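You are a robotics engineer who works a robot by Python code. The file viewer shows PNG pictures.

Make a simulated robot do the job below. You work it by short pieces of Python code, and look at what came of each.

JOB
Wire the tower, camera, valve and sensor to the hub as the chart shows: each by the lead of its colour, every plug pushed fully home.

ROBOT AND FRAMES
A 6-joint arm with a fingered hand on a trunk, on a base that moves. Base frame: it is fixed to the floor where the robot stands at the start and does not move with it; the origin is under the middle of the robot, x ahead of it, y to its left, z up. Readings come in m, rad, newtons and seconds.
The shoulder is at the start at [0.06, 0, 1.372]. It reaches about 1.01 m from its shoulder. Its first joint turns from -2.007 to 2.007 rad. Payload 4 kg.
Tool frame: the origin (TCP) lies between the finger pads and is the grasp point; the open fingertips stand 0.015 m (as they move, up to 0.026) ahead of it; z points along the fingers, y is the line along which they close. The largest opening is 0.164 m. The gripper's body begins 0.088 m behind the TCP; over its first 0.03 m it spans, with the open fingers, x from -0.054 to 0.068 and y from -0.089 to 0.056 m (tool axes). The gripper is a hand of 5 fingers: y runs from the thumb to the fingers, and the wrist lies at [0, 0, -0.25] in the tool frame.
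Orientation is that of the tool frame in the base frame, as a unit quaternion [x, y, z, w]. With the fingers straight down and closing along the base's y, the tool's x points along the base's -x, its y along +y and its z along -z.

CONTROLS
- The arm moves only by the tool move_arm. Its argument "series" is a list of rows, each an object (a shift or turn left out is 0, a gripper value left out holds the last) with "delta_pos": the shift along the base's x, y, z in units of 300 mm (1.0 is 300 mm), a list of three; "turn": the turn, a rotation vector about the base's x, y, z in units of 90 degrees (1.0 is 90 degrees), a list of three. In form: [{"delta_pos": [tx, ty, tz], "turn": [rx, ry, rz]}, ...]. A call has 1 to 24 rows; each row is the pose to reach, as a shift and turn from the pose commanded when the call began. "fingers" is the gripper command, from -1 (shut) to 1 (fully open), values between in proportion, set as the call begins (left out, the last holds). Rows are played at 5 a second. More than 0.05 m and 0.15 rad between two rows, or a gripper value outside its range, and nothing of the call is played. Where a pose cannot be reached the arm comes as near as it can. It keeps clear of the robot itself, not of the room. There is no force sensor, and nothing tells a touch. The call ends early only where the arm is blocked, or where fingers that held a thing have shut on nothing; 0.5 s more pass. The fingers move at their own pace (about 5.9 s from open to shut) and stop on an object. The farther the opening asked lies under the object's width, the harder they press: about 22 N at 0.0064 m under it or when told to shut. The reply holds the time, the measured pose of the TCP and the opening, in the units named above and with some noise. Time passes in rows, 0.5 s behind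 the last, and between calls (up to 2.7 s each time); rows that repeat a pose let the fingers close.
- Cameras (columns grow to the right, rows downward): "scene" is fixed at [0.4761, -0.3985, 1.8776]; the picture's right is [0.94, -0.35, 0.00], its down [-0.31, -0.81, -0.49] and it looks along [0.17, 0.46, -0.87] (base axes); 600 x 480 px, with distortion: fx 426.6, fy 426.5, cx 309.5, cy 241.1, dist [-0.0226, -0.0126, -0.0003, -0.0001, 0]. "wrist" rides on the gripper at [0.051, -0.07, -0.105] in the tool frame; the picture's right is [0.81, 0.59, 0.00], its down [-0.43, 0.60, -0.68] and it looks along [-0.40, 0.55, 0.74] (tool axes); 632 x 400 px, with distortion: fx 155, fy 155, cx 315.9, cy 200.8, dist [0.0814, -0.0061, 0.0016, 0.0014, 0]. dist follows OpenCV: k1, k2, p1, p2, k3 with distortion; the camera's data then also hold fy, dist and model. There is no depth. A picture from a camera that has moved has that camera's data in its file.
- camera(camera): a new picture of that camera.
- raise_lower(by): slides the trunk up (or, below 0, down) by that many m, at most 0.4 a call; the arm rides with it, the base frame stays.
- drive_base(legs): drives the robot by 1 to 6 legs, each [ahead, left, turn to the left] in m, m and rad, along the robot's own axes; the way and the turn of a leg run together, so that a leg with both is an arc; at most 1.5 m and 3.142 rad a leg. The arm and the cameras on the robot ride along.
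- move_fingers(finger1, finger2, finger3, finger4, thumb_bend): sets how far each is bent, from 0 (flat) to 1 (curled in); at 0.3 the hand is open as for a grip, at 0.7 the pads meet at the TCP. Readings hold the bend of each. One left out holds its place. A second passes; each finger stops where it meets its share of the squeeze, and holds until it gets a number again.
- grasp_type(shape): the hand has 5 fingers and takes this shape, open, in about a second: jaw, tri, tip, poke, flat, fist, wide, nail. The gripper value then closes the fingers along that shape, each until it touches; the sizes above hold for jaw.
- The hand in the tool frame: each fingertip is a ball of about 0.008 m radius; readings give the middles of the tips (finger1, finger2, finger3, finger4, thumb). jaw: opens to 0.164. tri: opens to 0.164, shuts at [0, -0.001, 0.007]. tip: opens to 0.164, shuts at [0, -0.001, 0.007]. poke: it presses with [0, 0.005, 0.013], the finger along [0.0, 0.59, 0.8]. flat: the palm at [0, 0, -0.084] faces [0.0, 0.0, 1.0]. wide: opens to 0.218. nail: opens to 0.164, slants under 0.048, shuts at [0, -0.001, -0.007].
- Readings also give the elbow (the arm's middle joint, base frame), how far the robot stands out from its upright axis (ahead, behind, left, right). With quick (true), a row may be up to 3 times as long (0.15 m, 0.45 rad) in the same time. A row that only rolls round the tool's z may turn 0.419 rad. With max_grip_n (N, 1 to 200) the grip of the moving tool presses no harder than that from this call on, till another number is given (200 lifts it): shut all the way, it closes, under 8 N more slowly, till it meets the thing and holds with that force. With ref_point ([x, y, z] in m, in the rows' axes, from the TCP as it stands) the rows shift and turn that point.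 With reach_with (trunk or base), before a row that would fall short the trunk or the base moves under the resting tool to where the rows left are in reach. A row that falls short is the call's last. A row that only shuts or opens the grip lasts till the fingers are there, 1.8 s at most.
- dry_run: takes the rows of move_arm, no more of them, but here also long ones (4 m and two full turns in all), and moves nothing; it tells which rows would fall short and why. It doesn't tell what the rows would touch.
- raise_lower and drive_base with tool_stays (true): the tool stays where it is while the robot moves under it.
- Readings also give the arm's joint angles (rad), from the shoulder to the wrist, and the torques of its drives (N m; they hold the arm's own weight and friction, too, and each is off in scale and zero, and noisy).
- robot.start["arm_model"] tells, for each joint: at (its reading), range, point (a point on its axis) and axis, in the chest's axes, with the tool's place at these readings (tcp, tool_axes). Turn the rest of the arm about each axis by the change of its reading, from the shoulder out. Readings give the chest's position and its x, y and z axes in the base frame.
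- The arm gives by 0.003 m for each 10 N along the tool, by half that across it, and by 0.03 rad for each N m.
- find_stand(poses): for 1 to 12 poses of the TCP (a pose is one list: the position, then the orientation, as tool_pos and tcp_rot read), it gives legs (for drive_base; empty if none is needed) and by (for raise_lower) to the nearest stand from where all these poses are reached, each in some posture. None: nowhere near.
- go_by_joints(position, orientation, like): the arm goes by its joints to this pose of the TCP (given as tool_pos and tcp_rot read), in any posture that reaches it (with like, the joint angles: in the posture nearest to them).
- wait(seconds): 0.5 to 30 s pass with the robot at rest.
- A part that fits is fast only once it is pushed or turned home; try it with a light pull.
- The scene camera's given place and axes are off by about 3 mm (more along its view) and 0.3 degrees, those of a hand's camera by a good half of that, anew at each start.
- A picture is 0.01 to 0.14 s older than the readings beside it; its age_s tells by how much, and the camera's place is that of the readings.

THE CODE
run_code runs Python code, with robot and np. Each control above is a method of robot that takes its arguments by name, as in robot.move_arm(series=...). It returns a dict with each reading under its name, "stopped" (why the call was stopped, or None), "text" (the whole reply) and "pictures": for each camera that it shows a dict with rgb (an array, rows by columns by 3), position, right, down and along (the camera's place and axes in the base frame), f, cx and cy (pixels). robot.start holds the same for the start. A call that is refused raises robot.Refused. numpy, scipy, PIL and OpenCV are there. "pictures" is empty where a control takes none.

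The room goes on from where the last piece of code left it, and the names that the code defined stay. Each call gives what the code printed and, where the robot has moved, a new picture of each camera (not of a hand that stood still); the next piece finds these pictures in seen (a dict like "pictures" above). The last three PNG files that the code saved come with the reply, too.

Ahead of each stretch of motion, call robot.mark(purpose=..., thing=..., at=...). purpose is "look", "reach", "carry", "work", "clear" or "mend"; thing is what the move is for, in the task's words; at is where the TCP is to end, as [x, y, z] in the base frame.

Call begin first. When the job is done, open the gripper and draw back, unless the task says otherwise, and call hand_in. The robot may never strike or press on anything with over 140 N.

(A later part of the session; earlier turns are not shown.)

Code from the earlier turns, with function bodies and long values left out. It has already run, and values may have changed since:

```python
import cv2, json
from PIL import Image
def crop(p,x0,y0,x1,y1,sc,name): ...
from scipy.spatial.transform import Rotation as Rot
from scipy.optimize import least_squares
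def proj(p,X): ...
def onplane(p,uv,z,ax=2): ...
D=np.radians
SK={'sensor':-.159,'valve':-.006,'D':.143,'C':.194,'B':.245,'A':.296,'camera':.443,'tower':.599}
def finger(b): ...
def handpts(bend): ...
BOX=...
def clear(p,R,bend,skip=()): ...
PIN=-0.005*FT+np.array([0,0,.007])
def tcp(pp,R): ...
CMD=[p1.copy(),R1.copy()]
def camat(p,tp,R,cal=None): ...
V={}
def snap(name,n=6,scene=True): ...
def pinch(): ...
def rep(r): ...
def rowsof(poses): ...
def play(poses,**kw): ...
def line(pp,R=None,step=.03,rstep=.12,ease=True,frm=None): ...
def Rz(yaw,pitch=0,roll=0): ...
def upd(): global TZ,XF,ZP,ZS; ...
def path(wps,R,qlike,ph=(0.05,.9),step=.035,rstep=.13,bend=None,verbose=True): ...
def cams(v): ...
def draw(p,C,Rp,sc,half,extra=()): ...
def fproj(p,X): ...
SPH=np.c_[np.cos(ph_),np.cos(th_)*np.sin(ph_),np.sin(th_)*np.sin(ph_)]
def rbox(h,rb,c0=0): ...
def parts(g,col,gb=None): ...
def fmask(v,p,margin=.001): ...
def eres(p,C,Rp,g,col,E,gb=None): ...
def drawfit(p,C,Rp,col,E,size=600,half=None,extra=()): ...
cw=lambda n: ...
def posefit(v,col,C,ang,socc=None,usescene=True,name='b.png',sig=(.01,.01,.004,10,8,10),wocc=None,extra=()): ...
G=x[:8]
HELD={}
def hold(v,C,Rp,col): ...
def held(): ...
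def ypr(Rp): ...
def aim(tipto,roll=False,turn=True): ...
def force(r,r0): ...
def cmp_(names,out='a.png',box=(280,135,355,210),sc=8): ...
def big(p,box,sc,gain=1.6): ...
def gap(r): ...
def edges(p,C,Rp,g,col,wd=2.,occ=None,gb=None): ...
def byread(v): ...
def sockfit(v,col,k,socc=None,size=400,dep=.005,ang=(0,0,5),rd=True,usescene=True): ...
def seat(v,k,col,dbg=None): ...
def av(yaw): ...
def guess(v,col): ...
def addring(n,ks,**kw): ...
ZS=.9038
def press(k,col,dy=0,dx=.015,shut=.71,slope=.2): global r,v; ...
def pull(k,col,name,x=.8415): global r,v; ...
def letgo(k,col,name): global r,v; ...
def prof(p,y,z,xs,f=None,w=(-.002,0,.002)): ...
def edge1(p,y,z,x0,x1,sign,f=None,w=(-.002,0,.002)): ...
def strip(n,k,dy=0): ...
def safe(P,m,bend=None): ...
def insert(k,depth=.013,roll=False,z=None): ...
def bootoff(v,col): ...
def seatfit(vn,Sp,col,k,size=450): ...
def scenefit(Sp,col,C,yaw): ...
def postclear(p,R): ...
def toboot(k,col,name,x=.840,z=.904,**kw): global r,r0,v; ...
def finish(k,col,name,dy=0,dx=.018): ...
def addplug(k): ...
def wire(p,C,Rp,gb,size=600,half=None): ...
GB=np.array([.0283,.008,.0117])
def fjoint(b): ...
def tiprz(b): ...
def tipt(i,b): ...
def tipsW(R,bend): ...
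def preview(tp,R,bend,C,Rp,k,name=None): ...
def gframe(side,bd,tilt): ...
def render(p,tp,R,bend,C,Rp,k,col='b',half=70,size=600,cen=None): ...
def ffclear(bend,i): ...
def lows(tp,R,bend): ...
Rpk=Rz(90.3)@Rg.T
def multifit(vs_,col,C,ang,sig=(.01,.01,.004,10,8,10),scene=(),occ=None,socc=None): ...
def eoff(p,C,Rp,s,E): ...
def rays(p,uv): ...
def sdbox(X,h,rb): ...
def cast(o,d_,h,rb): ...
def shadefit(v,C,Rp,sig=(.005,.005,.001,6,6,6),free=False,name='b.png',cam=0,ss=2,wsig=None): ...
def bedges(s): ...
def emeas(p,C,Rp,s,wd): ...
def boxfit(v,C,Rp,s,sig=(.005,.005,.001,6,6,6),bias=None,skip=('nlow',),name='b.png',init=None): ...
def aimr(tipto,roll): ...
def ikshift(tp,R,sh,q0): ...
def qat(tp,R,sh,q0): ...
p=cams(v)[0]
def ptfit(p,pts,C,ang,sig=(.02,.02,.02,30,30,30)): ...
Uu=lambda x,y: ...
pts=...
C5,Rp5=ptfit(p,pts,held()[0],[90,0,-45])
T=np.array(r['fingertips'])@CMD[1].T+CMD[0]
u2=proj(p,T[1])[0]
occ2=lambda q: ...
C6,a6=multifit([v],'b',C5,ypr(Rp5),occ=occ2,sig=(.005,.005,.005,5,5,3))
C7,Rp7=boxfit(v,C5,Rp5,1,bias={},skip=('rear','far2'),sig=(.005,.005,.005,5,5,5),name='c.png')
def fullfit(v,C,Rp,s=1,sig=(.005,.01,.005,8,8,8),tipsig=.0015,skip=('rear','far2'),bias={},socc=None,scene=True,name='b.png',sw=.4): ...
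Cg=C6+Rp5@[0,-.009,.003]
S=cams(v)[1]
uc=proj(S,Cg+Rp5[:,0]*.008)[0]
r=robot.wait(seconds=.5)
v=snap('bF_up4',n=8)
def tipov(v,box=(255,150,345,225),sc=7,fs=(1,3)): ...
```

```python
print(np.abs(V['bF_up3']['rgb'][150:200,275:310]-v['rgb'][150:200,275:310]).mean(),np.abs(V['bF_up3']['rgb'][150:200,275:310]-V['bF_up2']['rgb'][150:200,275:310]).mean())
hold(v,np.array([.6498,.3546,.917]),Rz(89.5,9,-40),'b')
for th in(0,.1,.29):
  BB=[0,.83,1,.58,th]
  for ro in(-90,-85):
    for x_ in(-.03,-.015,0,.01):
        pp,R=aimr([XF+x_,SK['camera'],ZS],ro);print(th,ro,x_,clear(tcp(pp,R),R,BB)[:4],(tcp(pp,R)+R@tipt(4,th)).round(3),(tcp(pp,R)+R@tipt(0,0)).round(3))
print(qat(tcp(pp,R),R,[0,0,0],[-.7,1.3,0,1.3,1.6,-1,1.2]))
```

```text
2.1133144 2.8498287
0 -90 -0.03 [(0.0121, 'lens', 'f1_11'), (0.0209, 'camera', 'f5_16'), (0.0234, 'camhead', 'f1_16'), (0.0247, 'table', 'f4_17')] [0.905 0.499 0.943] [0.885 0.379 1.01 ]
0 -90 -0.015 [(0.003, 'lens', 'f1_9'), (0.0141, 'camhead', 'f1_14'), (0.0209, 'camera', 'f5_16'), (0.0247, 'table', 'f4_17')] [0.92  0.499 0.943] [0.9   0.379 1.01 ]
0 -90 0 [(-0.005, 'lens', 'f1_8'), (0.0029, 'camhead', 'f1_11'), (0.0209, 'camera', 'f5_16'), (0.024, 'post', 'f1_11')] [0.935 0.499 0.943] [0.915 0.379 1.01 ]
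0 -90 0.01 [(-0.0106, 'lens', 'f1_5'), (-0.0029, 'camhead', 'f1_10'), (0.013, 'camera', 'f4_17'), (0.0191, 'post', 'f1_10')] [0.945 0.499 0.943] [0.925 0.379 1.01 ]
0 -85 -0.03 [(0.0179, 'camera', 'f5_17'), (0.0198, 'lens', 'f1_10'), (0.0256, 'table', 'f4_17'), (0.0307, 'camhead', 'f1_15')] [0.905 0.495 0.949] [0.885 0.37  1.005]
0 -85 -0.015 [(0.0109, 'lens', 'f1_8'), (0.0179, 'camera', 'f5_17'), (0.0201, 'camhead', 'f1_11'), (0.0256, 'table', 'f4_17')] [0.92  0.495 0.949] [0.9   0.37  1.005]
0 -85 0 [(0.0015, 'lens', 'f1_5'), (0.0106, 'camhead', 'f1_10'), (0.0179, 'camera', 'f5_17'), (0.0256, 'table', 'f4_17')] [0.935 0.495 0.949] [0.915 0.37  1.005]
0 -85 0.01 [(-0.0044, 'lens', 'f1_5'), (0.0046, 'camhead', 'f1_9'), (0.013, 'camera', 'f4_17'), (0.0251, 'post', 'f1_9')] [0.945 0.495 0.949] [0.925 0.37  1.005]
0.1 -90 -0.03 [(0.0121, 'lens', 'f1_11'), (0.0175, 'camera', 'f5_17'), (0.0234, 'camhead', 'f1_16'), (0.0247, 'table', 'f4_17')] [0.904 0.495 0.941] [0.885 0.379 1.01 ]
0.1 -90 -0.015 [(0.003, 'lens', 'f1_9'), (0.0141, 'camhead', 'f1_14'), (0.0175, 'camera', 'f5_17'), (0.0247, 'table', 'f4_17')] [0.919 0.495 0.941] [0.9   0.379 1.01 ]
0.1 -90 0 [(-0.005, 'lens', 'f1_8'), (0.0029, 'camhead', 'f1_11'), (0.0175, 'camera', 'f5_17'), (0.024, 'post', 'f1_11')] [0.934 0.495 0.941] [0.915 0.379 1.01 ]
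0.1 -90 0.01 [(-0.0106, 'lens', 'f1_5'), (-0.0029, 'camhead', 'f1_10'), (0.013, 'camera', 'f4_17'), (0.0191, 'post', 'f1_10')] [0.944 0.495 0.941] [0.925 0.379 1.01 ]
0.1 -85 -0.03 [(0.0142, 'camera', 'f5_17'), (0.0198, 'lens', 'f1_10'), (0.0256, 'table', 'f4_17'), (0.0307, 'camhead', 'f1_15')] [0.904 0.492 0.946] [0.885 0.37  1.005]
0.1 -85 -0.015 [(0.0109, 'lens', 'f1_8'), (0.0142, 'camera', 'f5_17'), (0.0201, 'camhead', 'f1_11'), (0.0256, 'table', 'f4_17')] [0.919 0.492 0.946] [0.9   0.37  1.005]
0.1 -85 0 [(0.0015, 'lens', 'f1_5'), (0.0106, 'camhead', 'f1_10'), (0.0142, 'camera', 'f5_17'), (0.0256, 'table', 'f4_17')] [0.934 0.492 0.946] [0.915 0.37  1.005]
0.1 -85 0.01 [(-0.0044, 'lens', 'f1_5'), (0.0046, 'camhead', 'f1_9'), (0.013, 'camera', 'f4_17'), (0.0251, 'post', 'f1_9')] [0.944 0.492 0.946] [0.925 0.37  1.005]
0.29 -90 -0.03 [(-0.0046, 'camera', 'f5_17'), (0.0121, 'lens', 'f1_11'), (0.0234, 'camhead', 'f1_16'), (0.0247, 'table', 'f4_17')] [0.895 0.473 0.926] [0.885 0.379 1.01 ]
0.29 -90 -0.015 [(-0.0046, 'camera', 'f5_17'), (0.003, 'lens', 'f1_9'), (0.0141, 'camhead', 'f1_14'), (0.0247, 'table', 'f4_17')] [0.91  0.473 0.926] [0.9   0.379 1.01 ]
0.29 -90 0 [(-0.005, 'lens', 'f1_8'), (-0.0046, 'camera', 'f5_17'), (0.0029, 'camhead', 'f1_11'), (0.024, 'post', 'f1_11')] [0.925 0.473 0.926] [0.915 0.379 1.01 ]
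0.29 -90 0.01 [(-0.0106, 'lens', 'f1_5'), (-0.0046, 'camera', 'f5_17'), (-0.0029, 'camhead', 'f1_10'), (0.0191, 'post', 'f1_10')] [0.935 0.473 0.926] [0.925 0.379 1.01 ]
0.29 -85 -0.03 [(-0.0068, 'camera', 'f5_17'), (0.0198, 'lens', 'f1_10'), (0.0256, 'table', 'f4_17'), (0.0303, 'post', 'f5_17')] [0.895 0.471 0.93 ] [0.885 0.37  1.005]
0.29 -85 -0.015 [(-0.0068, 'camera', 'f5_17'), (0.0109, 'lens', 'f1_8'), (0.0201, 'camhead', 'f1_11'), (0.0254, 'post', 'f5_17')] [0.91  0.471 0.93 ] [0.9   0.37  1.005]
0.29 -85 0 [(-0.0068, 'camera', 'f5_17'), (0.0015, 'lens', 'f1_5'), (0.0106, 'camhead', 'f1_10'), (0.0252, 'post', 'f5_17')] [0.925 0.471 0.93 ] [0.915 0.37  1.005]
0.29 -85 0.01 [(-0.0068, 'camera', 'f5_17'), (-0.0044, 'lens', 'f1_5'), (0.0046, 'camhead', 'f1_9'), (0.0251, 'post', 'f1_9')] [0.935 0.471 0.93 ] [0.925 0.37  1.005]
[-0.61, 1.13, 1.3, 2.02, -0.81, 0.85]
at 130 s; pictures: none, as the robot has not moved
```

```python
def fclear(tp,R,bend,i):
    P,N=handpts(bend);m=np.array([n.startswith('f%d'%(i+1)) for n in N]);X=(P[:,:3]@R.T+tp)[m];o=[]
    for k,(lo,hi) in BOX.items():
        dd=np.maximum(np.array(lo)-X,X-np.array(hi));ds=np.linalg.norm(np.maximum(dd,0),axis=1)+np.minimum(dd.max(1),0)-P[m,3];o.append((round(float(ds.min()),4),k,int(ds.argmin())))
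    return sorted(o)
for ro in(-90,-86):
  pp,R=aimr([XF+.010,SK['camera'],ZS],ro)
  for f1 in(.1,.2,.3,.35,.4,.45,.5,.55,.6,.65):
    print(ro,f1,fclear(tcp(pp,R),R,[f1,.83,1,.58,0],0)[:3],(tcp(pp,R)+R@tipt(0,f1)).round(3))
```

```text
-90 0.1 [(-0.0105, 'lens', 5), (-0.0028, 'camhead', 10), (0.0182, 'post', 10)] [0.924 0.379 1.005]
-90 0.2 [(-0.0098, 'lens', 5), (-0.0022, 'camhead', 10), (0.0156, 'post', 10)] [0.922 0.38  0.991]
-90 0.3 [(-0.0025, 'lens', 5), (0.0031, 'camhead', 10), (0.0166, 'post', 11)] [0.919 0.38  0.977]
-90 0.35 [(-0.0082, 'lens', 5), (0.0019, 'camhead', 10), (0.0165, 'post', 11)] [0.913 0.384 0.969]
-90 0.4 [(-0.0085, 'lens', 5), (0.0042, 'camhead', 10), (0.0103, 'camera', 17)] [0.907 0.388 0.962]
-90 0.45 [(-0.0069, 'lens', 5), (0.0029, 'camera', 17), (0.0082, 'camhead', 9)] [0.901 0.392 0.954]
-90 0.5 [(-0.0045, 'camera', 17), (-0.0034, 'lens', 5), (0.0131, 'camhead', 9)] [0.895 0.396 0.947]
-90 0.55 [(-0.0119, 'camera', 17), (0.0015, 'lens', 5), (0.018, 'camhead', 8)] [0.889 0.399 0.939]
-90 0.6 [(-0.0073, 'camera', 16), (0.0076, 'lens', 5), (0.0224, 'camhead', 5)] [0.883 0.403 0.932]
-90 0.65 [(-0.0015, 'camera', 16), (0.0136, 'lens', 4), (0.0278, 'camhead', 5)] [0.877 0.407 0.925]
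-86 0.1 [(-0.0064, 'lens', 5), (0.003, 'camhead', 9), (0.0231, 'post', 10)] [0.924 0.372 1.002]
-86 0.2 [(-0.0066, 'lens', 5), (0.0033, 'camhead', 9), (0.021, 'post', 10)] [0.922 0.374 0.987]
-86 0.3 [(-0.0013, 'lens', 5), (0.0071, 'camhead', 9), (0.0211, 'post', 10)] [0.919 0.375 0.973]
-86 0.35 [(-0.006, 'lens', 5), (0.0056, 'camhead', 9), (0.0158, 'camera', 17)] [0.913 0.38  0.966]
-86 0.4 [(-0.0063, 'lens', 5), (0.0069, 'camhead', 9), (0.0077, 'camera', 17)] [0.907 0.384 0.959]
-86 0.45 [(-0.0051, 'lens', 5), (0.0002, 'camera', 17), (0.0098, 'camhead', 9)] [0.901 0.388 0.952]
-86 0.5 [(-0.0069, 'camera', 17), (-0.0022, 'lens', 5), (0.0138, 'camhead', 8)] [0.895 0.393 0.944]
-86 0.55 [(-0.0133, 'camera', 17), (0.0024, 'lens', 5), (0.0186, 'camhead', 7)] [0.889 0.397 0.937]
-86 0.6 [(-0.0073, 'camera', 16), (0.0083, 'lens', 5), (0.0226, 'camhead', 5)] [0.883 0.401 0.93 ]
-86 0.65 [(-0.0015, 'camera', 16), (0.0137, 'lens', 4), (0.0281, 'camhead', 5)] [0.877 0.406 0.923]
at 130 s; pictures: none, as the robot has not moved
```

```python
pp,R=aimr([XF+.010,SK['camera'],ZS],-90)
for f1 in(0,.2,.3,.6):
    P_,N=handpts([f1,.83,1,.58,0]);X=P_[:,:3]@R.T+tcp(pp,R);print(f1,X[[0,5,11,17]].round(3).tolist(),finger(f1)[[0,5,11,17],:2].round(3).tolist())
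print('tool z',R[:,2])
L0=np.array([.89,SK['camera'],1.024]);ims=[]
for n,v_ in V.items():
    if 'tp' not in v_: continue
    p=cams(v_)[0];d_=L0-p['position'];u=proj(p,L0)[0]
    if d_@p['along']>0.3*np.linalg.norm(d_) and 15<u[0]<617 and 15<u[1]<385: print(n,u.round(),p['position'].round(3))
crop(v['S'],325,75,385,135,14,'a.png')
```

```text
0 [[0.83, 0.452, 1.019], [0.876, 0.417, 1.019], [0.904, 0.395, 1.015], [0.925, 0.379, 1.01]] [[0.042, -0.105], [0.082, -0.063], [0.103, -0.035], [0.118, -0.012]]
0.2 [[0.83, 0.452, 1.019], [0.875, 0.417, 1.011], [0.902, 0.396, 1.001], [0.922, 0.38, 0.991]] [[0.042, -0.105], [0.076, -0.058], [0.092, -0.027], [0.102, -0.001]]
0.3 [[0.83, 0.452, 1.019], [0.872, 0.418, 0.999], [0.898, 0.397, 0.987], [0.918, 0.381, 0.977]] [[0.042, -0.105], [0.065, -0.052], [0.079, -0.02], [0.089, 0.006]]
0.6 [[0.83, 0.452, 1.019], [0.868, 0.42, 0.989], [0.881, 0.408, 0.959], [0.883, 0.403, 0.932]] [[0.042, -0.105], [0.055, -0.048], [0.045, -0.015], [0.029, 0.007]]
tool z [ 0.5474 -0.4765 -0.688 ]
w0 [321. 284.] [ 0.393 -0.299  1.336]
w1 [321. 284.] [ 0.391 -0.298  1.336]
w2 [328. 265.] [ 0.54  -0.14   1.336]
w3 [330. 294.] [ 0.539 -0.141  1.227]
at 130 s; pictures: a.png
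```

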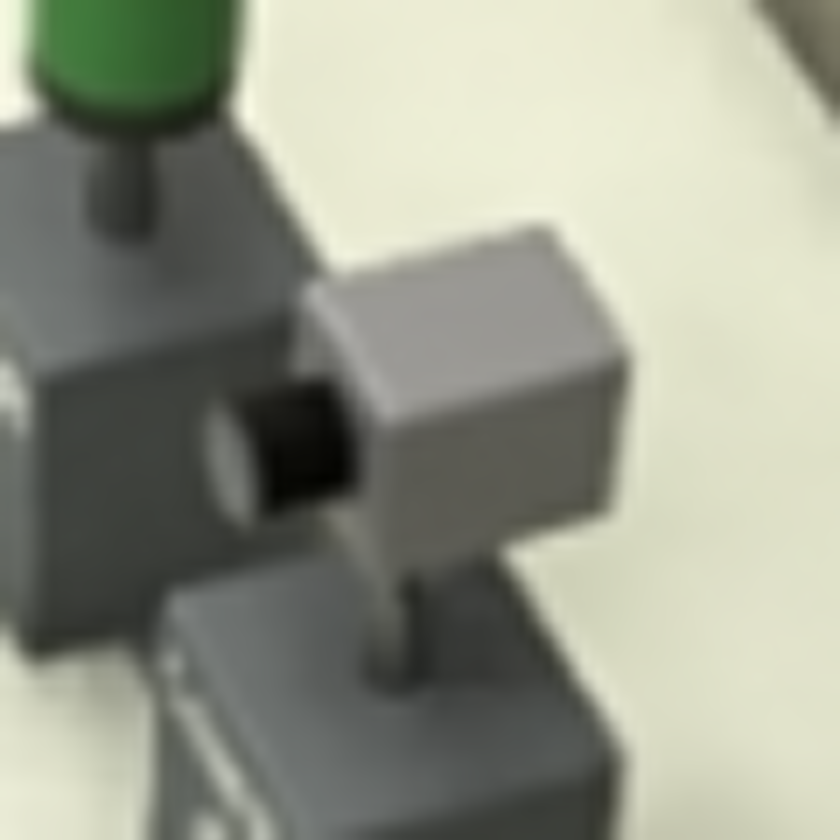

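```python
S=cams(v)[1];Uz=lambda x,y:(325+(x+.5)/14-.5,75+(y+.5)/14-.5);yc=SK['camera']
obs=np.array([Uz(*u) for u in[(303,281),(545,222),(634,355),(385,425),(385,592),(610,517),(232,463)]])
def fh(x):
    x0,x1,hw,z0,z1,xl=x;X=np.array([[x0,yc+hw,z1],[x1,yc+hw,z1],[x1,yc-hw,z1],[x0,yc-hw,z1],[x0,yc-hw,z0],[x1,yc-hw,z0],[xl,yc,(z0+z1)/2]]);return (proj(S,X)-obs).ravel()
o=least_squares(fh,[.9,.95,.02,1,1.04,.88]);print(o.x,o.fun.round(1))
for u in((218,400),(248,527),(205,435),(262,495)): X=onplane(S,Uz(*u),o.x[5],0);print(X,np.hypot(X[1]-yc,X[2]-(o.x[3]+o.x[4])/2))
print('post foot',onplane(S,Uz(393,665),yc,1),'box corner',onplane(S,Uz(168,598),yc+.04,1))
```

```text
[0.9028 0.9551 0.0214 0.9997 1.0422 0.8794] [ 0.2  0.1 -0.  -0.3  0.   0.2  0.5 -0.  -0.7 -0.4  0.   0.2  0.   0.2]
[0.8794 0.4375 1.0303] 0.012893151284312732
[0.8794 0.4195 1.0127] 0.012306947924506675
[0.8794 0.4424 1.0171] 0.0142454438755931
[0.8794 0.4144 1.0256] 0.014953628105399967
post foot [0.9205 0.4287 0.9519] box corner [0.886  0.4687 0.9467]
at 130 s; pictures: none, as the robot has not moved
```

```python
for k in('hub','sensor','valve','camera','tower'): BOX[k][1][2]=.948
def dists(X,k):
    lo,hi=BOX[k]
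    if k=='lens': dd=np.c_[np.maximum(.8785-X[:,0],X[:,0]-.91),np.hypot(X[:,1]-SK['camera'],X[:,2]-1.020)-.014]
    else: dd=np.maximum(np.array(lo)-X,X-np.array(hi))
    return np.linalg.norm(np.maximum(dd,0),axis=1)+np.minimum(dd.max(1),0)
def clear(p,R,bend,skip=()):
    P,N=handpts(bend);X=P[:,:3]@R.T+p;o=[]
    for k in BOX:
        if k in skip: continue
        ds=dists(X,k)-P[:,3];i=ds.argmin();o.append((round(float(ds[i]),4),k,N[i]))
    return sorted(o)
ims=[]
for f1 in(.28,.3,.32,.67,.68,.69,.70,.71):
    bb=[f1,.83,1,.58,0];pp,R=aimr([XF+.009,SK['camera'],ZS],-88);tp=tcp(pp,R);C=tp+R@HELD['C'];Rp=R@HELD['R']
    P_,N=handpts(bb);X=(P_[:18,:3]@R.T+tp-C)@Rp;print(f1,clear(tp,R,bb)[:3],'to plug',round((sdbox(X,np.array([.015,.008,.008]),.001)[0]-P_[:18,3]).min(),4),ffclear(bb,0))
    if f1 in(.3,.69):
        pp,R=aimr([XF-.012,SK['camera'],ZS],-88);tp=tcp(pp,R);C=tp+R@HELD['C']
        ims.append(np.hstack([render(camat(V['bF_h2'],tp,R),tp,R,bb,C,Rp,'camera',size=400),render(S,tp,R,bb,C,Rp,'camera',size=400,half=25)]))
Image.fromarray(np.vstack(ims)).save('a.png')
```

```text
0.28 [(0.0015, 'lens', 'f1_5'), (0.0044, 'camhead', 'f1_10'), (0.014, 'camera', 'f4_17')] to plug 0.0723 (np.float64(0.0264), np.str_('f1_0'), np.str_('f2_0'))
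0.3 [(0.0025, 'lens', 'f1_5'), (0.0057, 'camhead', 'f1_10'), (0.014, 'camera', 'f4_17')] to plug 0.0702 (np.float64(0.0264), np.str_('f1_0'), np.str_('f2_0'))
0.32 [(0.0014, 'lens', 'f1_5'), (0.0058, 'camhead', 'f1_10'), (0.014, 'camera', 'f4_17')] to plug 0.0696 (np.float64(0.0264), np.str_('f1_0'), np.str_('f2_0'))
0.67 [(0.0014, 'camera', 'f1_11'), (0.0179, 'lens', 'f1_4'), (0.0211, 'camhead', 'cam')] to plug 0.0079 (np.float64(0.0092), np.str_('f1_15'), np.str_('f2_14'))
0.68 [(0.0027, 'camera', 'f1_11'), (0.0192, 'lens', 'f1_4'), (0.0211, 'camhead', 'cam')] to plug 0.0064 (np.float64(0.0076), np.str_('f1_15'), np.str_('f2_15'))
0.69 [(0.0041, 'camera', 'f1_11'), (0.0206, 'lens', 'f1_4'), (0.0211, 'camhead', 'cam')] to plug 0.0049 (np.float64(0.0059), np.str_('f1_15'), np.str_('f2_15'))
0.7 [(0.0055, 'camera', 'f1_11'), (0.0211, 'camhead', 'cam'), (0.022, 'lens', 'f1_4')] to plug 0.0034 (np.float64(0.004), np.str_('f1_14'), np.str_('f2_14'))
0.71 [(0.0063, 'camera', 'f1_11'), (0.0211, 'camhead', 'cam'), (0.022, 'lens', 'f1_4')] to plug 0.0021 (np.float64(0.0026), np.str_('f1_14'), np.str_('f2_14'))
at 130 s; pictures: a.png
```

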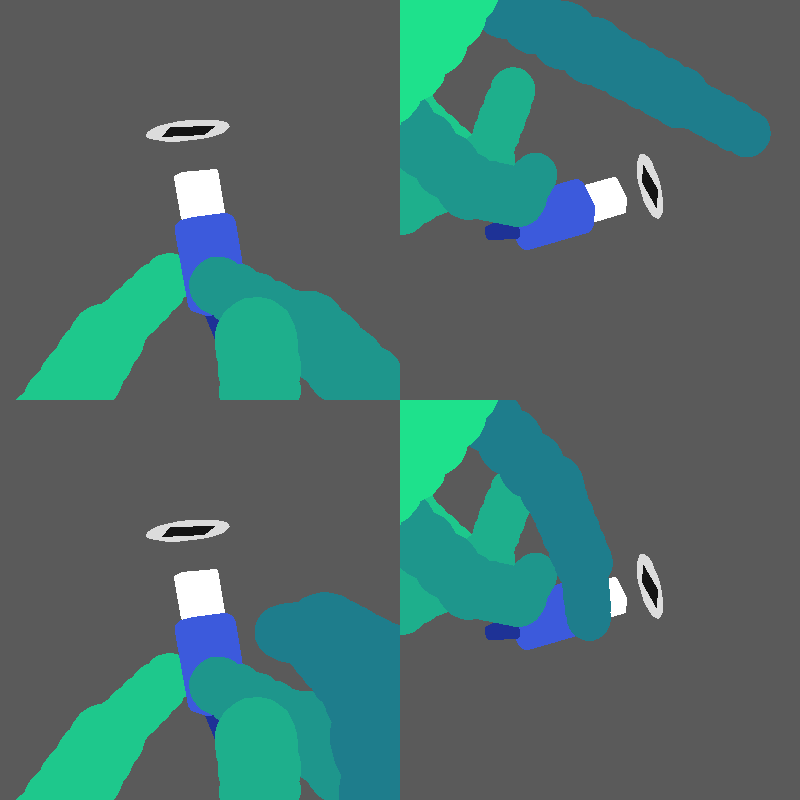

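```python
BB=[.3,.83,1,.58,0]
pp,R=aimr([XF-.022,SK['camera'],ZS],-89);print(pp)
P=path([[.695,.425,.925],[.76,.425,.918],pp],R,[-.61,1.13,0,1.3,2.02,-.81,.85],ph=(0.0,.72),bend=BB,step=.025)
safe(P,.006,BB)
print(robot.dry_run(series=rowsof(P[:24]))['text'])
for p_,R_ in P: print((p_+R_@HELD['C']).round(3),ypr(R_@HELD['R']).round(0))
```

```text
[0.8305 0.4131 0.9085]
[0.665 0.367 0.912] yaw 83 pitch -7 [-0.09  0.88  1.83  1.01  0.89  0.46] (0.1231, 'plugA', 'body-0.10') 0.0529
[0.668 0.383 0.916] yaw 79 pitch -10 [-0.15  0.82  1.89  1.08  0.77  0.49] (0.131, 'camera', 'f1_17') 0.0555
[0.673 0.397 0.919] yaw 74 pitch -13 [-0.21  0.77  1.94  1.15  0.64  0.53] (0.1247, 'camera', 'f1_17') 0.057
[0.677 0.409 0.922] yaw 68 pitch -16 [-0.27  0.73  1.99  1.22  0.5   0.56] (0.1181, 'camera', 'f1_17') 0.0574
[0.683 0.417 0.923] yaw 61 pitch -18 [-0.34  0.7   2.02  1.3   0.37  0.6 ] (0.1115, 'camera', 'f1_17') 0.057
[0.688 0.422 0.924] yaw 55 pitch -20 [-0.4   0.68  2.04  1.38  0.23  0.63] (0.1053, 'camera', 'f1_17') 0.0559
[0.693 0.425 0.925] yaw 48 pitch -21 [-0.46  0.67  2.04  1.45  0.09  0.66] (0.0997, 'camera', 'f1_17') 0.0541
[0.699 0.425 0.925] yaw 40 pitch -22 [-0.52  0.68  2.04  1.53 -0.04  0.7 ] (0.0942, 'camera', 'f1_17') 0.0517
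[0.707 0.425 0.924] yaw 33 pitch -22 [-0.57  0.7   2.01  1.6  -0.18  0.73] (0.088, 'camera', 'f1_17') 0.0488
[0.716 0.425 0.923] yaw 25 pitch -21 [-0.62  0.73  1.97  1.67 -0.3   0.76] (0.0811, 'lens', 'f1_17') 0.0457
[0.726 0.425 0.922] yaw 18 pitch -19 [-0.66  0.77  1.91  1.74 -0.43  0.8 ] (0.0732, 'lens', 'f1_17') 0.0426
[0.736 0.425 0.921] yaw 11 pitch -17 [-0.69  0.83  1.84  1.8  -0.55  0.83] (0.0658, 'lens', 'f1_17') 0.0395
[0.748 0.425 0.92 ] yaw 4 pitch -14 [-0.71  0.88  1.75  1.87 -0.66  0.85] (0.0591, 'lens', 'f1_17') 0.0365
[0.759 0.425 0.918] yaw -3 pitch -12 [-0.73  0.95  1.65  1.93 -0.77  0.88] (0.0497, 'tower', 'f5_17') 0.034
[0.773 0.424 0.916] yaw -9 pitch -9 [-0.73  1.01  1.55  1.98 -0.87  0.91] (0.0313, 'tower', 'f5_17') 0.0316
[0.796 0.421 0.913] yaw -10 pitch -8 [-0.7   1.05  1.48  1.98 -0.87  0.91] (0.0201, 'tower', 'f5_17') 0.0291
[0.816 0.417 0.911] yaw -12 pitch -7 [-0.68  1.08  1.42  1.98 -0.87  0.91] (0.0238, 'camera', 'f1_17') 0.0267
[0.831 0.413 0.909] yaw -13 pitch -6 [-0.66  1.11  1.38  1.98 -0.87  0.91] (0.0201, 'camera', 'f5_16') 0.0249
18 rows; end [-0.66  1.11  1.38  1.98 -0.87  0.91] min clear (0.0201, 'camera', 'f5_16') (0.0249, 'table', 'f4_17')
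clearance (0.0201, 'camera', 'f5_16')
every row is in reach
fingertips at the last pose, as now bent (base frame): [[0.893, 0.377, 1.007], [0.829, 0.435, 0.921], [0.822, 0.443, 0.96], [0.83, 0.437, 0.89], [0.906, 0.477, 0.93]]
[0.651 0.37  0.92 ] [ 87.   7. -42.]
[0.654 0.387 0.923] [ 84.   3. -45.]
[0.659 0.403 0.926] [ 79.  -0. -48.]
[0.664 0.416 0.927] [ 74.  -3. -51.]
[0.669 0.426 0.928] [ 69.  -6. -55.]
[0.675 0.433 0.927] [ 63.  -9. -60.]
[0.682 0.437 0.927] [ 57. -10. -64.]
[0.689 0.438 0.925] [ 51. -12. -68.]
[0.698 0.439 0.923] [ 44. -12. -73.]
[0.708 0.439 0.921] [ 37. -12. -77.]
[0.72  0.44  0.919] [ 31. -12. -81.]
[0.732 0.44  0.917] [ 24. -10. -85.]
[0.745 0.441 0.915] [ 17.  -8. -88.]
[0.759 0.441 0.913] [ 10.  -6. -90.]
[0.774 0.44  0.911] [  4.  -3. -92.]
[0.798 0.437 0.908] [  3.  -2. -91.]
[0.819 0.432 0.906] [  1.  -1. -90.]
[0.834 0.429 0.904] [  0.  -0. -89.]
at 130 s; pictures: scene, wrist
```

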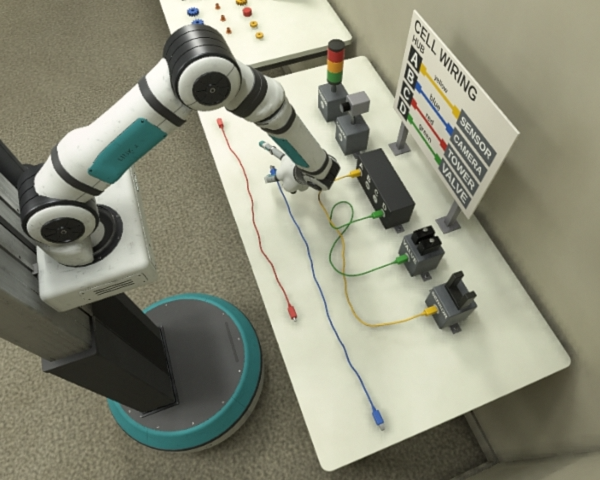

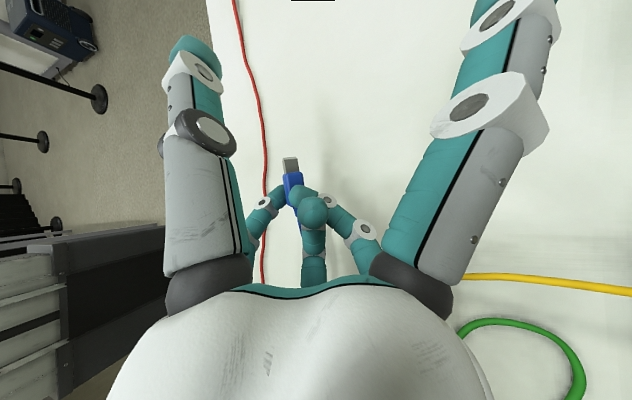

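```python
P=path([[.69,.48,.925],[.745,.445,.92],[.785,.418,.912],pp],R,[-.61,1.13,0,1.3,2.02,-.81,.85],ph=(0.15,.8),bend=BB,step=.025)
safe(P,.01,BB)
r=robot.move_fingers(finger1=.3,thumb_bend=0);rep(r);print(gap(r),r['fingertips'])
v=snap('bF_up5',scene=False,n=3);Image.fromarray(np.hstack([big(V['bF_up4'],(255,145,335,235),8,1.2),big(v,(255,145,335,235),8,1.2)])).save('a.png')
```

```text
[0.664 0.367 0.91 ] yaw 88 pitch -5 [-0.08  0.92  1.77  0.97  0.97  0.44] (0.116, 'plugA', 'body-0.10') 0.0516
[0.664 0.383 0.912] yaw 89 pitch -4 [-0.11  0.92  1.75  0.97  0.97  0.44] (0.1168, 'plugA', 'body-0.10') 0.0534
[0.665 0.402 0.915] yaw 92 pitch -4 [-0.15  0.93  1.73  0.97  0.97  0.44] (0.1204, 'plugA', 'body-0.11') 0.0554
[0.667 0.424 0.918] yaw 94 pitch -4 [-0.19  0.93  1.71  0.97  0.97  0.44] (0.1249, 'plugA', 'body-0.12') 0.0575
[0.671 0.446 0.92 ] yaw 92 pitch -6 [-0.24  0.9   1.73  1.01  0.89  0.46] (0.1278, 'lens', 'body-0.12') 0.0593
[0.676 0.463 0.923] yaw 86 pitch -9 [-0.3   0.85  1.79  1.09  0.75  0.5 ] (0.132, 'lens', 'body-0.12') 0.0601
[0.681 0.473 0.924] yaw 79 pitch -12 [-0.35  0.81  1.85  1.16  0.62  0.53] (0.125, 'tower', 'f1_17') 0.0598
[0.686 0.478 0.925] yaw 73 pitch -14 [-0.4   0.77  1.89  1.24  0.48  0.57] (0.1173, 'tower', 'f1_17') 0.0589
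[0.69  0.48  0.925] yaw 66 pitch -16 [-0.45  0.74  1.93  1.31  0.35  0.6 ] (0.1109, 'tower', 'f1_17') 0.0573
[0.696 0.478 0.925] yaw 59 pitch -18 [-0.49  0.73  1.95  1.38  0.22  0.63] (0.1048, 'tower', 'f1_17') 0.0552
[0.704 0.474 0.924] yaw 51 pitch -19 [-0.53  0.72  1.96  1.45  0.09  0.66] (0.0968, 'camera', 'f1_17') 0.0528
[0.713 0.468 0.923] yaw 44 pitch -20 [-0.57  0.73  1.95  1.52 -0.03  0.7 ] (0.0847, 'camera', 'f1_17') 0.05
[0.723 0.461 0.923] yaw 36 pitch -20 [-0.6   0.74  1.93  1.59 -0.15  0.73] (0.0742, 'camera', 'f1_17') 0.0471
[0.733 0.454 0.921] yaw 29 pitch -19 [-0.63  0.77  1.9   1.65 -0.27  0.76] (0.0661, 'camera', 'f1_17') 0.0442
[0.742 0.447 0.92 ] yaw 21 pitch -18 [-0.66  0.8   1.85  1.72 -0.39  0.79] (0.0597, 'camera', 'f1_17') 0.0413
[0.75  0.441 0.919] yaw 14 pitch -16 [-0.68  0.84  1.8   1.78 -0.51  0.82] (0.0538, 'lens', 'f1_17') 0.0383
[0.759 0.434 0.917] yaw 7 pitch -14 [-0.7   0.89  1.73  1.85 -0.62  0.84] (0.0489, 'lens', 'f1_17') 0.0351
[0.767 0.427 0.915] yaw -0 pitch -12 [-0.71  0.95  1.65  1.91 -0.73  0.87] (0.0441, 'tower', 'f5_17') 0.0318
[0.777 0.421 0.913] yaw -7 pitch -10 [-0.71  1.    1.56  1.96 -0.83  0.9 ] (0.0306, 'tower', 'f5_17') 0.0287
[0.795 0.416 0.911] yaw -11 pitch -8 [-0.7   1.05  1.48  1.98 -0.87  0.91] (0.0253, 'tower', 'f5_17') 0.0264
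[0.815 0.414 0.909] yaw -12 pitch -7 [-0.67  1.08  1.42  1.98 -0.87  0.91] (0.0224, 'camera', 'f5_16') 0.0252
[0.831 0.413 0.909] yaw -13 pitch -6 [-0.66  1.11  1.38  1.98 -0.87  0.91] (0.0201, 'camera', 'f5_16') 0.0249
22 rows; end [-0.66  1.11  1.38  1.98 -0.87  0.91] min clear (0.0201, 'camera', 'f5_16') (0.0249, 'table', 'f4_17')
clearance (0.0201, 'camera', 'f5_16')
t 131.2 stop None pinch [0.6635 0.3528 0.908 ] err mm [ 0.2 -0.5  0.6] deg [ 0.1   0.05 -0.08] q [-0.05  0.92  1.78  0.97  0.97  0.44] tq [ -0.08 -22.28  -5.99   0.46   0.99  -0.05] bend [0.3, 0.78, 1.0, 0.6, 0.21] chest z 1.2626
(0.0263, array([-0.0032, -0.0047, -0.0057]), array([-0.0259, -0.0063,  0.0075])) [[0.0859, -0.0274, 0.0056], [-0.0032, -0.0047, -0.0057], [0.0121, -0.0164, -0.0478], [-0.0259, -0.0063, 0.0075], [0.0002, -0.1237, -0.0149]]
at 131 s; pictures: scene, wrist, a.png
```

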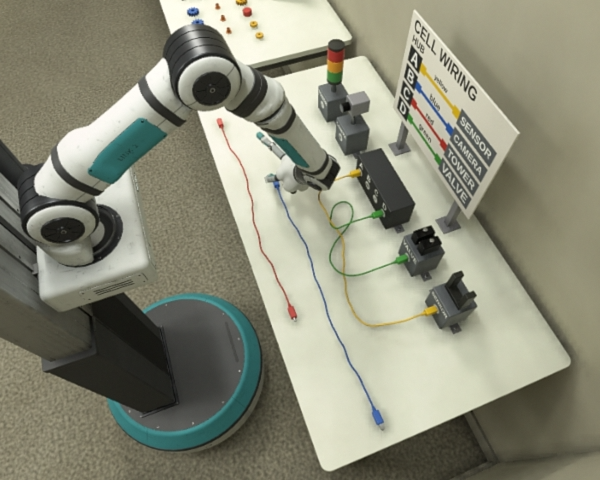

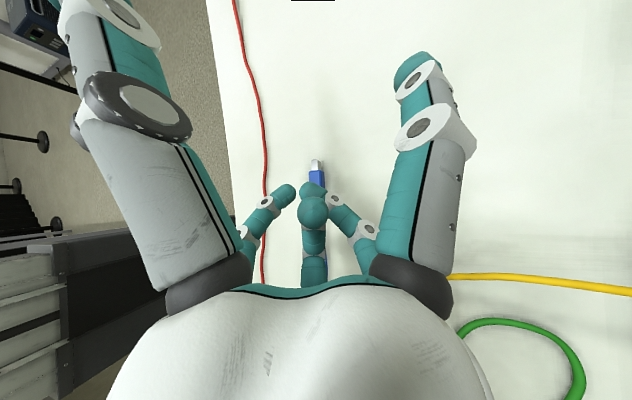

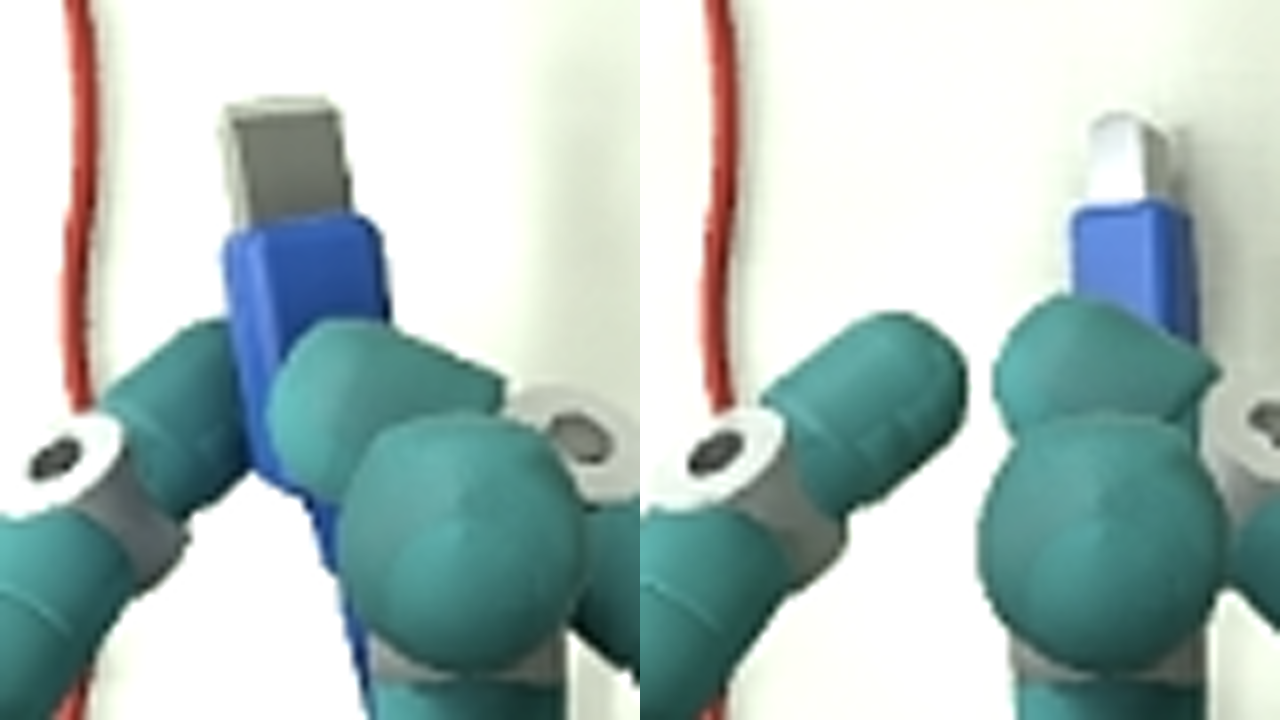

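```python
v=V['bF_up5'];p=cams(v)[0]
f_=onplane(p,(255+(1113-640+.5)/8-.5,145+(204+.5)/8-.5),.8672+.0075);Cg=np.r_[f_[:2]-[0,.015],.8672];print(Cg)
M,Rg,b=gframe(1,.75,40)
robot.mark(purpose='mend',thing='blue plug that fell on the table',at=(np.r_[Cg[:2],.8712]-av(90)*.005-Rpk@M).tolist())
r=robot.move_fingers(finger1=0,finger2=.75,finger4=.545,thumb_bend=.28);rep(r);print(r['fingertips'])
v=snap('bF2_h')
C1,Rp1=boxfit(v,Cg,Rz(90),1,sig=(.005,.005,.0002,.3,.3,10),skip=('nlow','rear','far2'))
```

```text
[0.6529 0.3619 0.8672]
t 132.1 stop None pinch [0.6635 0.3528 0.908 ] err mm [ 0.2 -0.5  0.6] deg [ 0.1   0.05 -0.08] q [-0.05  0.92  1.78  0.97  0.97  0.44] tq [ -0.18 -22.53  -6.17   0.45   0.97  -0.04] bend [0.1, 0.75, 1.0, 0.54, 0.31] chest z 1.2626
[[0.1093, -0.0358, -0.0085], [0.0006, -0.0009, -0.0006], [0.0121, -0.0164, -0.0478], [-0.0383, -0.0118, 0.0062], [0.0, -0.0979, 0.0044]]
C [0.6522 0.3629 0.8672] ypr [86.7  0.  -0. ] change [ 1.   0.7  0.  -0.  -0.  -3.3] sd [0.2 0.2 0.2 0.3 0.3 0.8] tip [0.6538 0.3912 0.8672] {'far': 0.15, 'mid': 0.11, 'low': 0.16, 'ftop': 0.23, 'fside': -0.2, 'nfar': -0.06, 'nmid': -0.07}
at 132 s; pictures: scene, wrist, b.png
```

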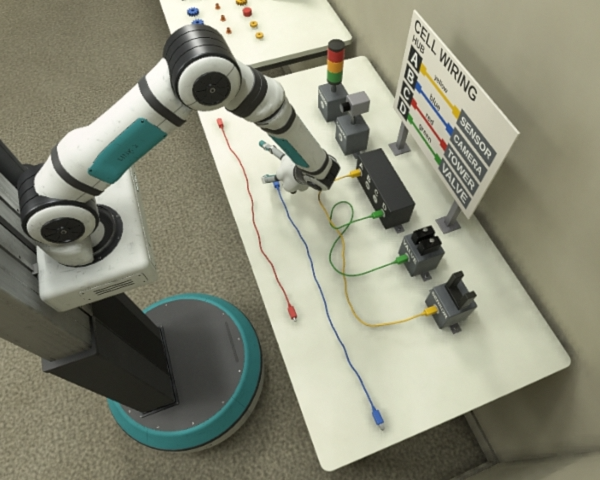

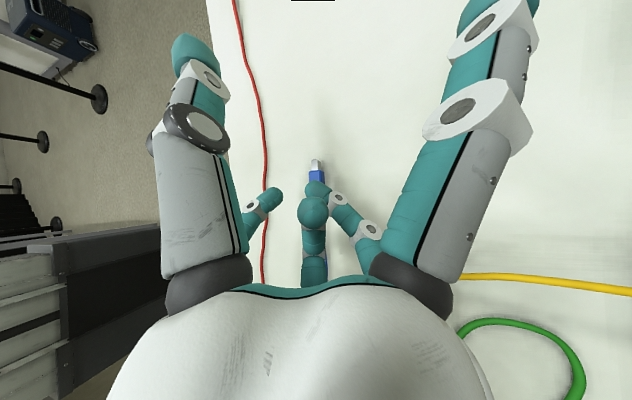

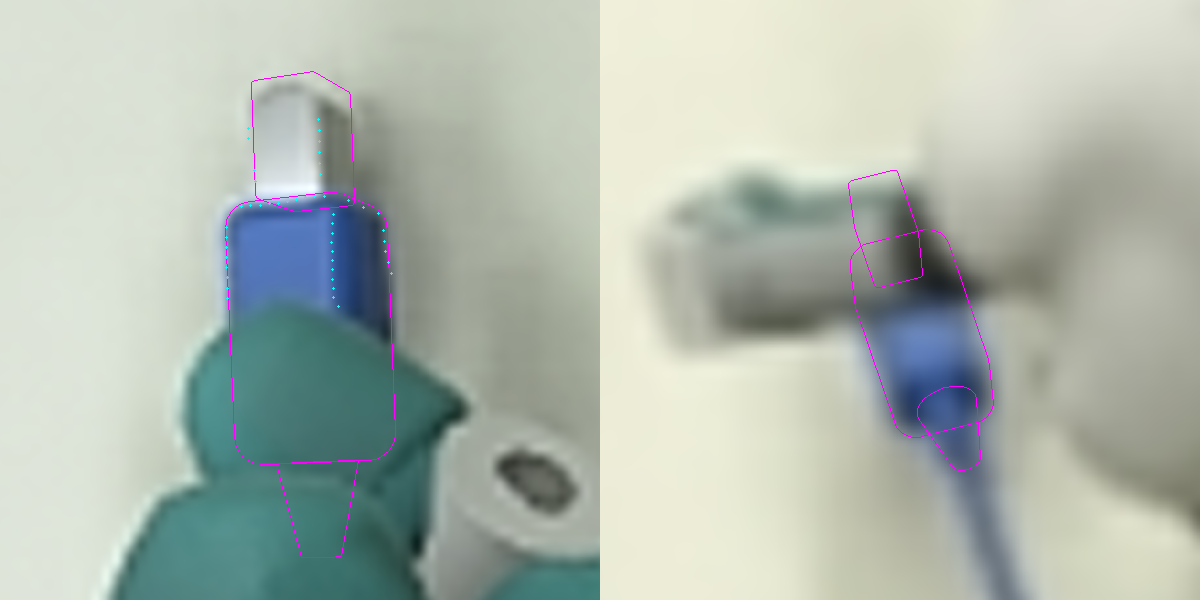

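```python
yw=86.8;Rpk=Rz(yw)@Rg.T;midT=np.array([*C1[:2],.8708])-av(yw)*.005+[-.0012,0,0];r0=r
P=line(midT+[.0045,-.001,.012]-Rpk@M+Rpk@PIN,Rpk,step=.014)+[(midT+d_-Rpk@M,Rpk) for d_ in np.array([[.003,0,.005],[.0015,0,.0015],[0,0,0]])]
r=play(P);print('F',force(r,r0));print(r['fingertips'])
v=snap('bF2_low',scene=False);C2,Rp2=boxfit(v,C1,Rp1,1,sig=(.005,.005,.0002,.3,.3,10),skip=('nlow',))
T=np.array(r['fingertips'])@CMD[1].T+CMD[0];print('tips in plug frame',((T[[1,3]]-C2)@Rp2*1e3).round(1))
if np.linalg.norm(C2-C1)<.002:
    r=robot.move_fingers(finger4=.68);rep(r);print(gap(r))
    v=snap('bF2_grip',scene=False);Image.fromarray(np.hstack([big(V['bF2_low'],(260,135,345,225),7,1.),big(v,(260,135,345,225),7,1.)])).save('a.png')
    C0=C2+[.003,.001,0];i0=shadefit(v,C0,Rp2,sig=(.005,.005,.0003,1,1,6),name=None)
    C3,Rp3=boxfit(v,C0,Rp2,1,sig=(.005,.005,.0005,3,1.5,6),init=i0,skip=('nlow','rear','far2'))
    T=np.array(r['fingertips'])@CMD[1].T+CMD[0];print('tips in plug frame',((T[[1,3]]-C3)@Rp3*1e3).round(1))
```

```text
t 133.9 stop None pinch [0.664  0.3575 0.8626] err mm [-0.  -0.3  1.3] deg [-0.28 -0.03  0.13] q [-0.06  1.01  1.76  1.06  0.9   0.39] tq [ -0.66 -22.88  -5.32   0.45   0.92  -0.07] bend [0.06, 0.75, 1.0, 0.54, 0.14] chest z 1.2626
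F [-0.3092  0.6504 -0.8325]
[[0.1108, -0.0364, -0.0099], [0.0006, -0.0009, -0.0006], [0.0121, -0.0164, -0.0478], [-0.0383, -0.0118, 0.0062], [0.0004, -0.093, 0.0056]]
C [0.6523 0.3624 0.8672] ypr [87.3  0.   0. ] change [-0.5 -0.2 -0.   0.   0.   0.6] sd [0.1 0.1 0.2 0.3 0.3 0.4] tip [0.6537 0.3907 0.8672] {'far': 0.02, 'far2': -0.11, 'mid': 0.04, 'low': 0.17, 'ftop': 0.0, 'fside': -0.0, 'rear': -0.04, 'nfar': -0.03, 'nmid': -0.13}
tips in plug frame [[ -5.  -15.4   4.5]
 [ -6.6  25.6   5.3]]
t 135.2 stop None pinch [0.664  0.3575 0.8626] err mm [-0.4 -0.3  1.8] deg [-0.38 -0.05  0.14] q [-0.06  1.01  1.76  1.06  0.91  0.39] tq [  0.26 -21.36  -6.06   0.37   0.61  -0.02] bend [0.06, 0.75, 1.0, 0.59, 0.32] chest z 1.2626
(0.0297, array([ 0.0014, -0.0005, -0.0002]), array([-0.0257, -0.0085,  0.009 ]))
C [0.6541 0.3639 0.8669] ypr [81.6  0.7  0.1] change [ 0.4  1.3 -0.3  0.1 -0.7 -5.7] sd [0.1 0.2 0.3 0.7 0.7 0.5] tip [0.6583 0.3919 0.8672] rms 5.0
C [0.6546 0.3639 0.8672] ypr [83.3 -0.4 -0.2] change [ 0.5  0.8 -0.  -0.2  0.4 -3.9] sd [0.2 0.3 0.5 0.7 1.1 0.8] tip [0.6579 0.392  0.867 ] {'far': -0.04, 'mid': -0.01, 'low': -0.0, 'ftop': -0.01, 'fside': -0.01, 'nfar': 0.01, 'nmid': 0.05}
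tips in plug frame [[ -5.3 -14.4   3.9]
 [ -5.2  15.3   1.7]]
at 135 s; pictures: scene, wrist, a.png, b.png
```

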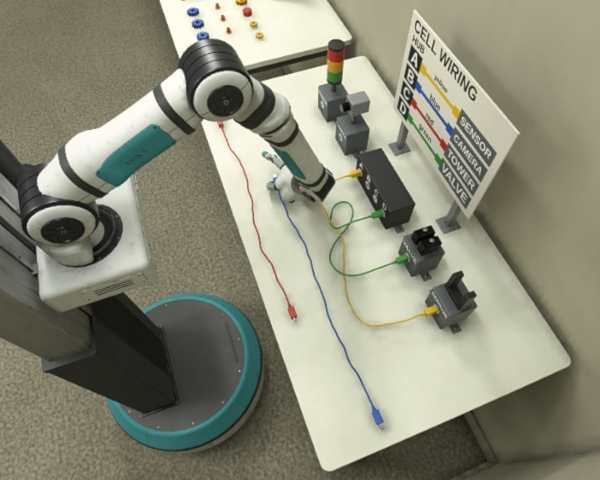

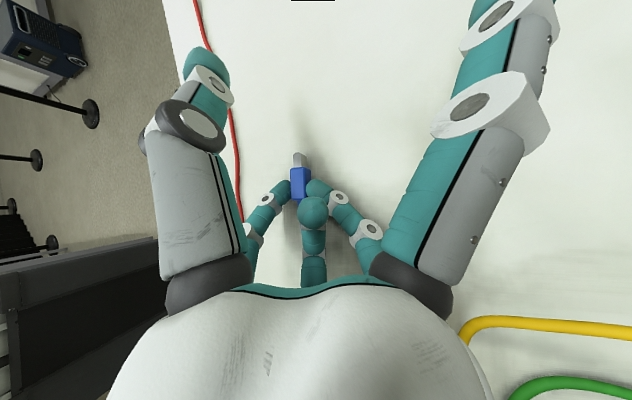

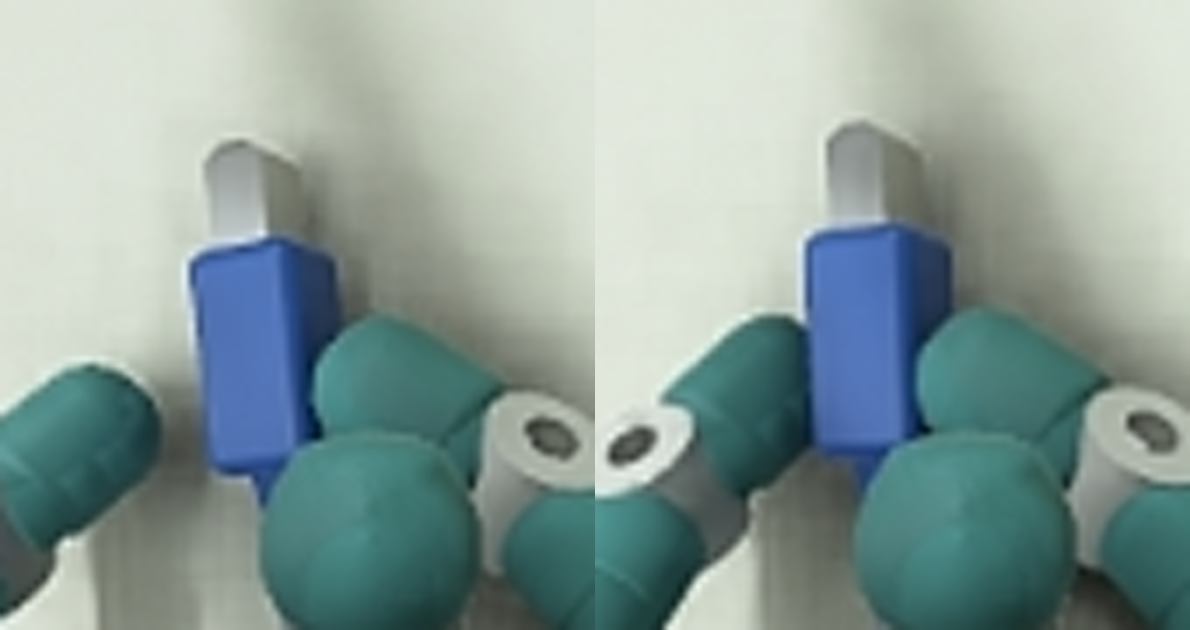

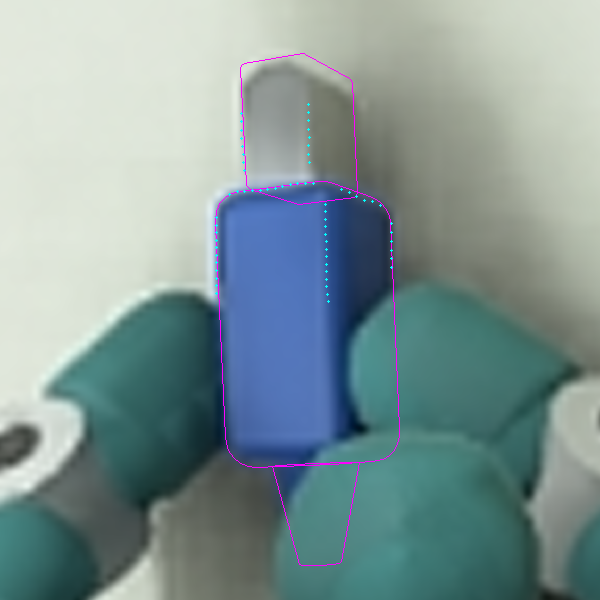

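```python
hold(v,C3,Rp3,'b')
p=cams(v)[0];e=eoff(p,C3,Rp3,1,emeas(p,C3,Rp3,1,1.8));BH={k:round(float(np.median(x_)),2) for k,x_ in e.items()};print(BH)
pp,R=aimr([XF-.02,SK['camera'],ZS],-88)
robot.mark(purpose='carry',thing='blue plug to the camera',at=tcp(pp,R).tolist())
r=play(line(pinch()+[0,.008,.045],step=.014));print(gap(r))
v=snap('bF2_up');C,Rp,tip=held();print(C,ypr(Rp))
C4,Rp4=boxfit(v,C,Rp,1,bias=BH,skip=('nlow','rear'));hold(v,C4,Rp4,'b')
Image.fromarray(np.hstack([big(V['bF2_grip'],(260,135,345,225),7,1.),big(v,(260,135,345,225),7,1.)])).save('a.png')
BB=[0,.75,1,.595,.29]
for x_ in(-.045,-.015,.009):
    pp,R=aimr([XF+x_,SK['camera'],ZS],-90);print(x_,pp,clear(tcp(pp,R),R,BB)[:5],[qat(tcp(pp,R),R,sh,[-.7,1.3,0,1.3,1.6,-1.3,.7]) for sh in([0,0,0],[0,.12,0])])
```

```text
{'far': -0.44, 'far2': -0.63, 'mid': 1.3, 'low': 0.29, 'ftop': 0.22, 'fside': 1.02, 'rear': -1.99, 'nfar': 0.49, 'nmid': -0.09, 'nlow': -0.75}
t 136.8 stop None pinch [0.664  0.3655 0.9076] err mm [ 0.8 -1.4  0.9] deg [-0.28 -0.07  0.24] q [-0.07  0.9   1.82  1.04  0.92  0.45] tq [ -0.51 -21.98  -6.21   0.43   1.08  -0.03] bend [0.06, 0.78, 1.0, 0.6, 0.3] chest z 1.2626
(0.0319, array([-0.0011, -0.006 , -0.0054]), array([-0.0258,  0.0013,  0.0134]))
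[0.6546 0.3719 0.9122] [83.3129 -0.3556 -0.2113]
C [0.6549 0.3695 0.9127] ypr [77.5 -4.1  7. ] change [-2.4 -0.6  0.5  7.4  3.4 -6. ] sd [0.3 0.5 0.9 1.1 2.5 1.4] tip [0.661  0.397  0.9107] {'far': -0.22, 'far2': 0.49, 'mid': -0.46, 'low': -0.06, 'ftop': 0.16, 'fside': -1.0, 'nfar': 1.86, 'nmid': 0.23}
-0.045 [0.8091 0.4247 0.9141] [(0.0046, 'table', 'f4_5'), (0.0236, 'camera', 'f5_17'), (0.0373, 'camhead', 'f1_17'), (0.0416, 'lens', 'f1_17'), (0.0428, 'tower', 'f5_17')] [[-0.81, 1.41, 1.12, 1.74, -1.4, 0.44], [-0.65, 1.26, 1.48, 1.55, -1.31, 0.66]]
-0.015 [0.8391 0.4247 0.9141] [(0.0046, 'table', 'f4_5'), (0.0142, 'camera', 'f5_17'), (0.0285, 'tower', 'f5_11'), (0.0293, 'camhead', 'f1_17'), (0.0415, 'lens', 'f1_17')] [[-0.77, 1.46, 1.0, 1.72, -1.39, 0.36], [-0.62, 1.3, 1.38, 1.54, -1.29, 0.59]]
0.009 [0.8631 0.4247 0.9141] [(0.0046, 'table', 'f4_5'), (0.0128, 'tower', 'cam'), (0.0134, 'camera', 'f2_17'), (0.029, 'lamp', 'cam'), (0.0293, 'camhead', 'f1_17')] [[-0.75, 1.51, 0.88, 1.72, -1.38, 0.3], [-0.6, 1.33, 1.3, 1.54, -1.28, 0.54]]
at 137 s; pictures: scene, wrist, b.png, a.png
```

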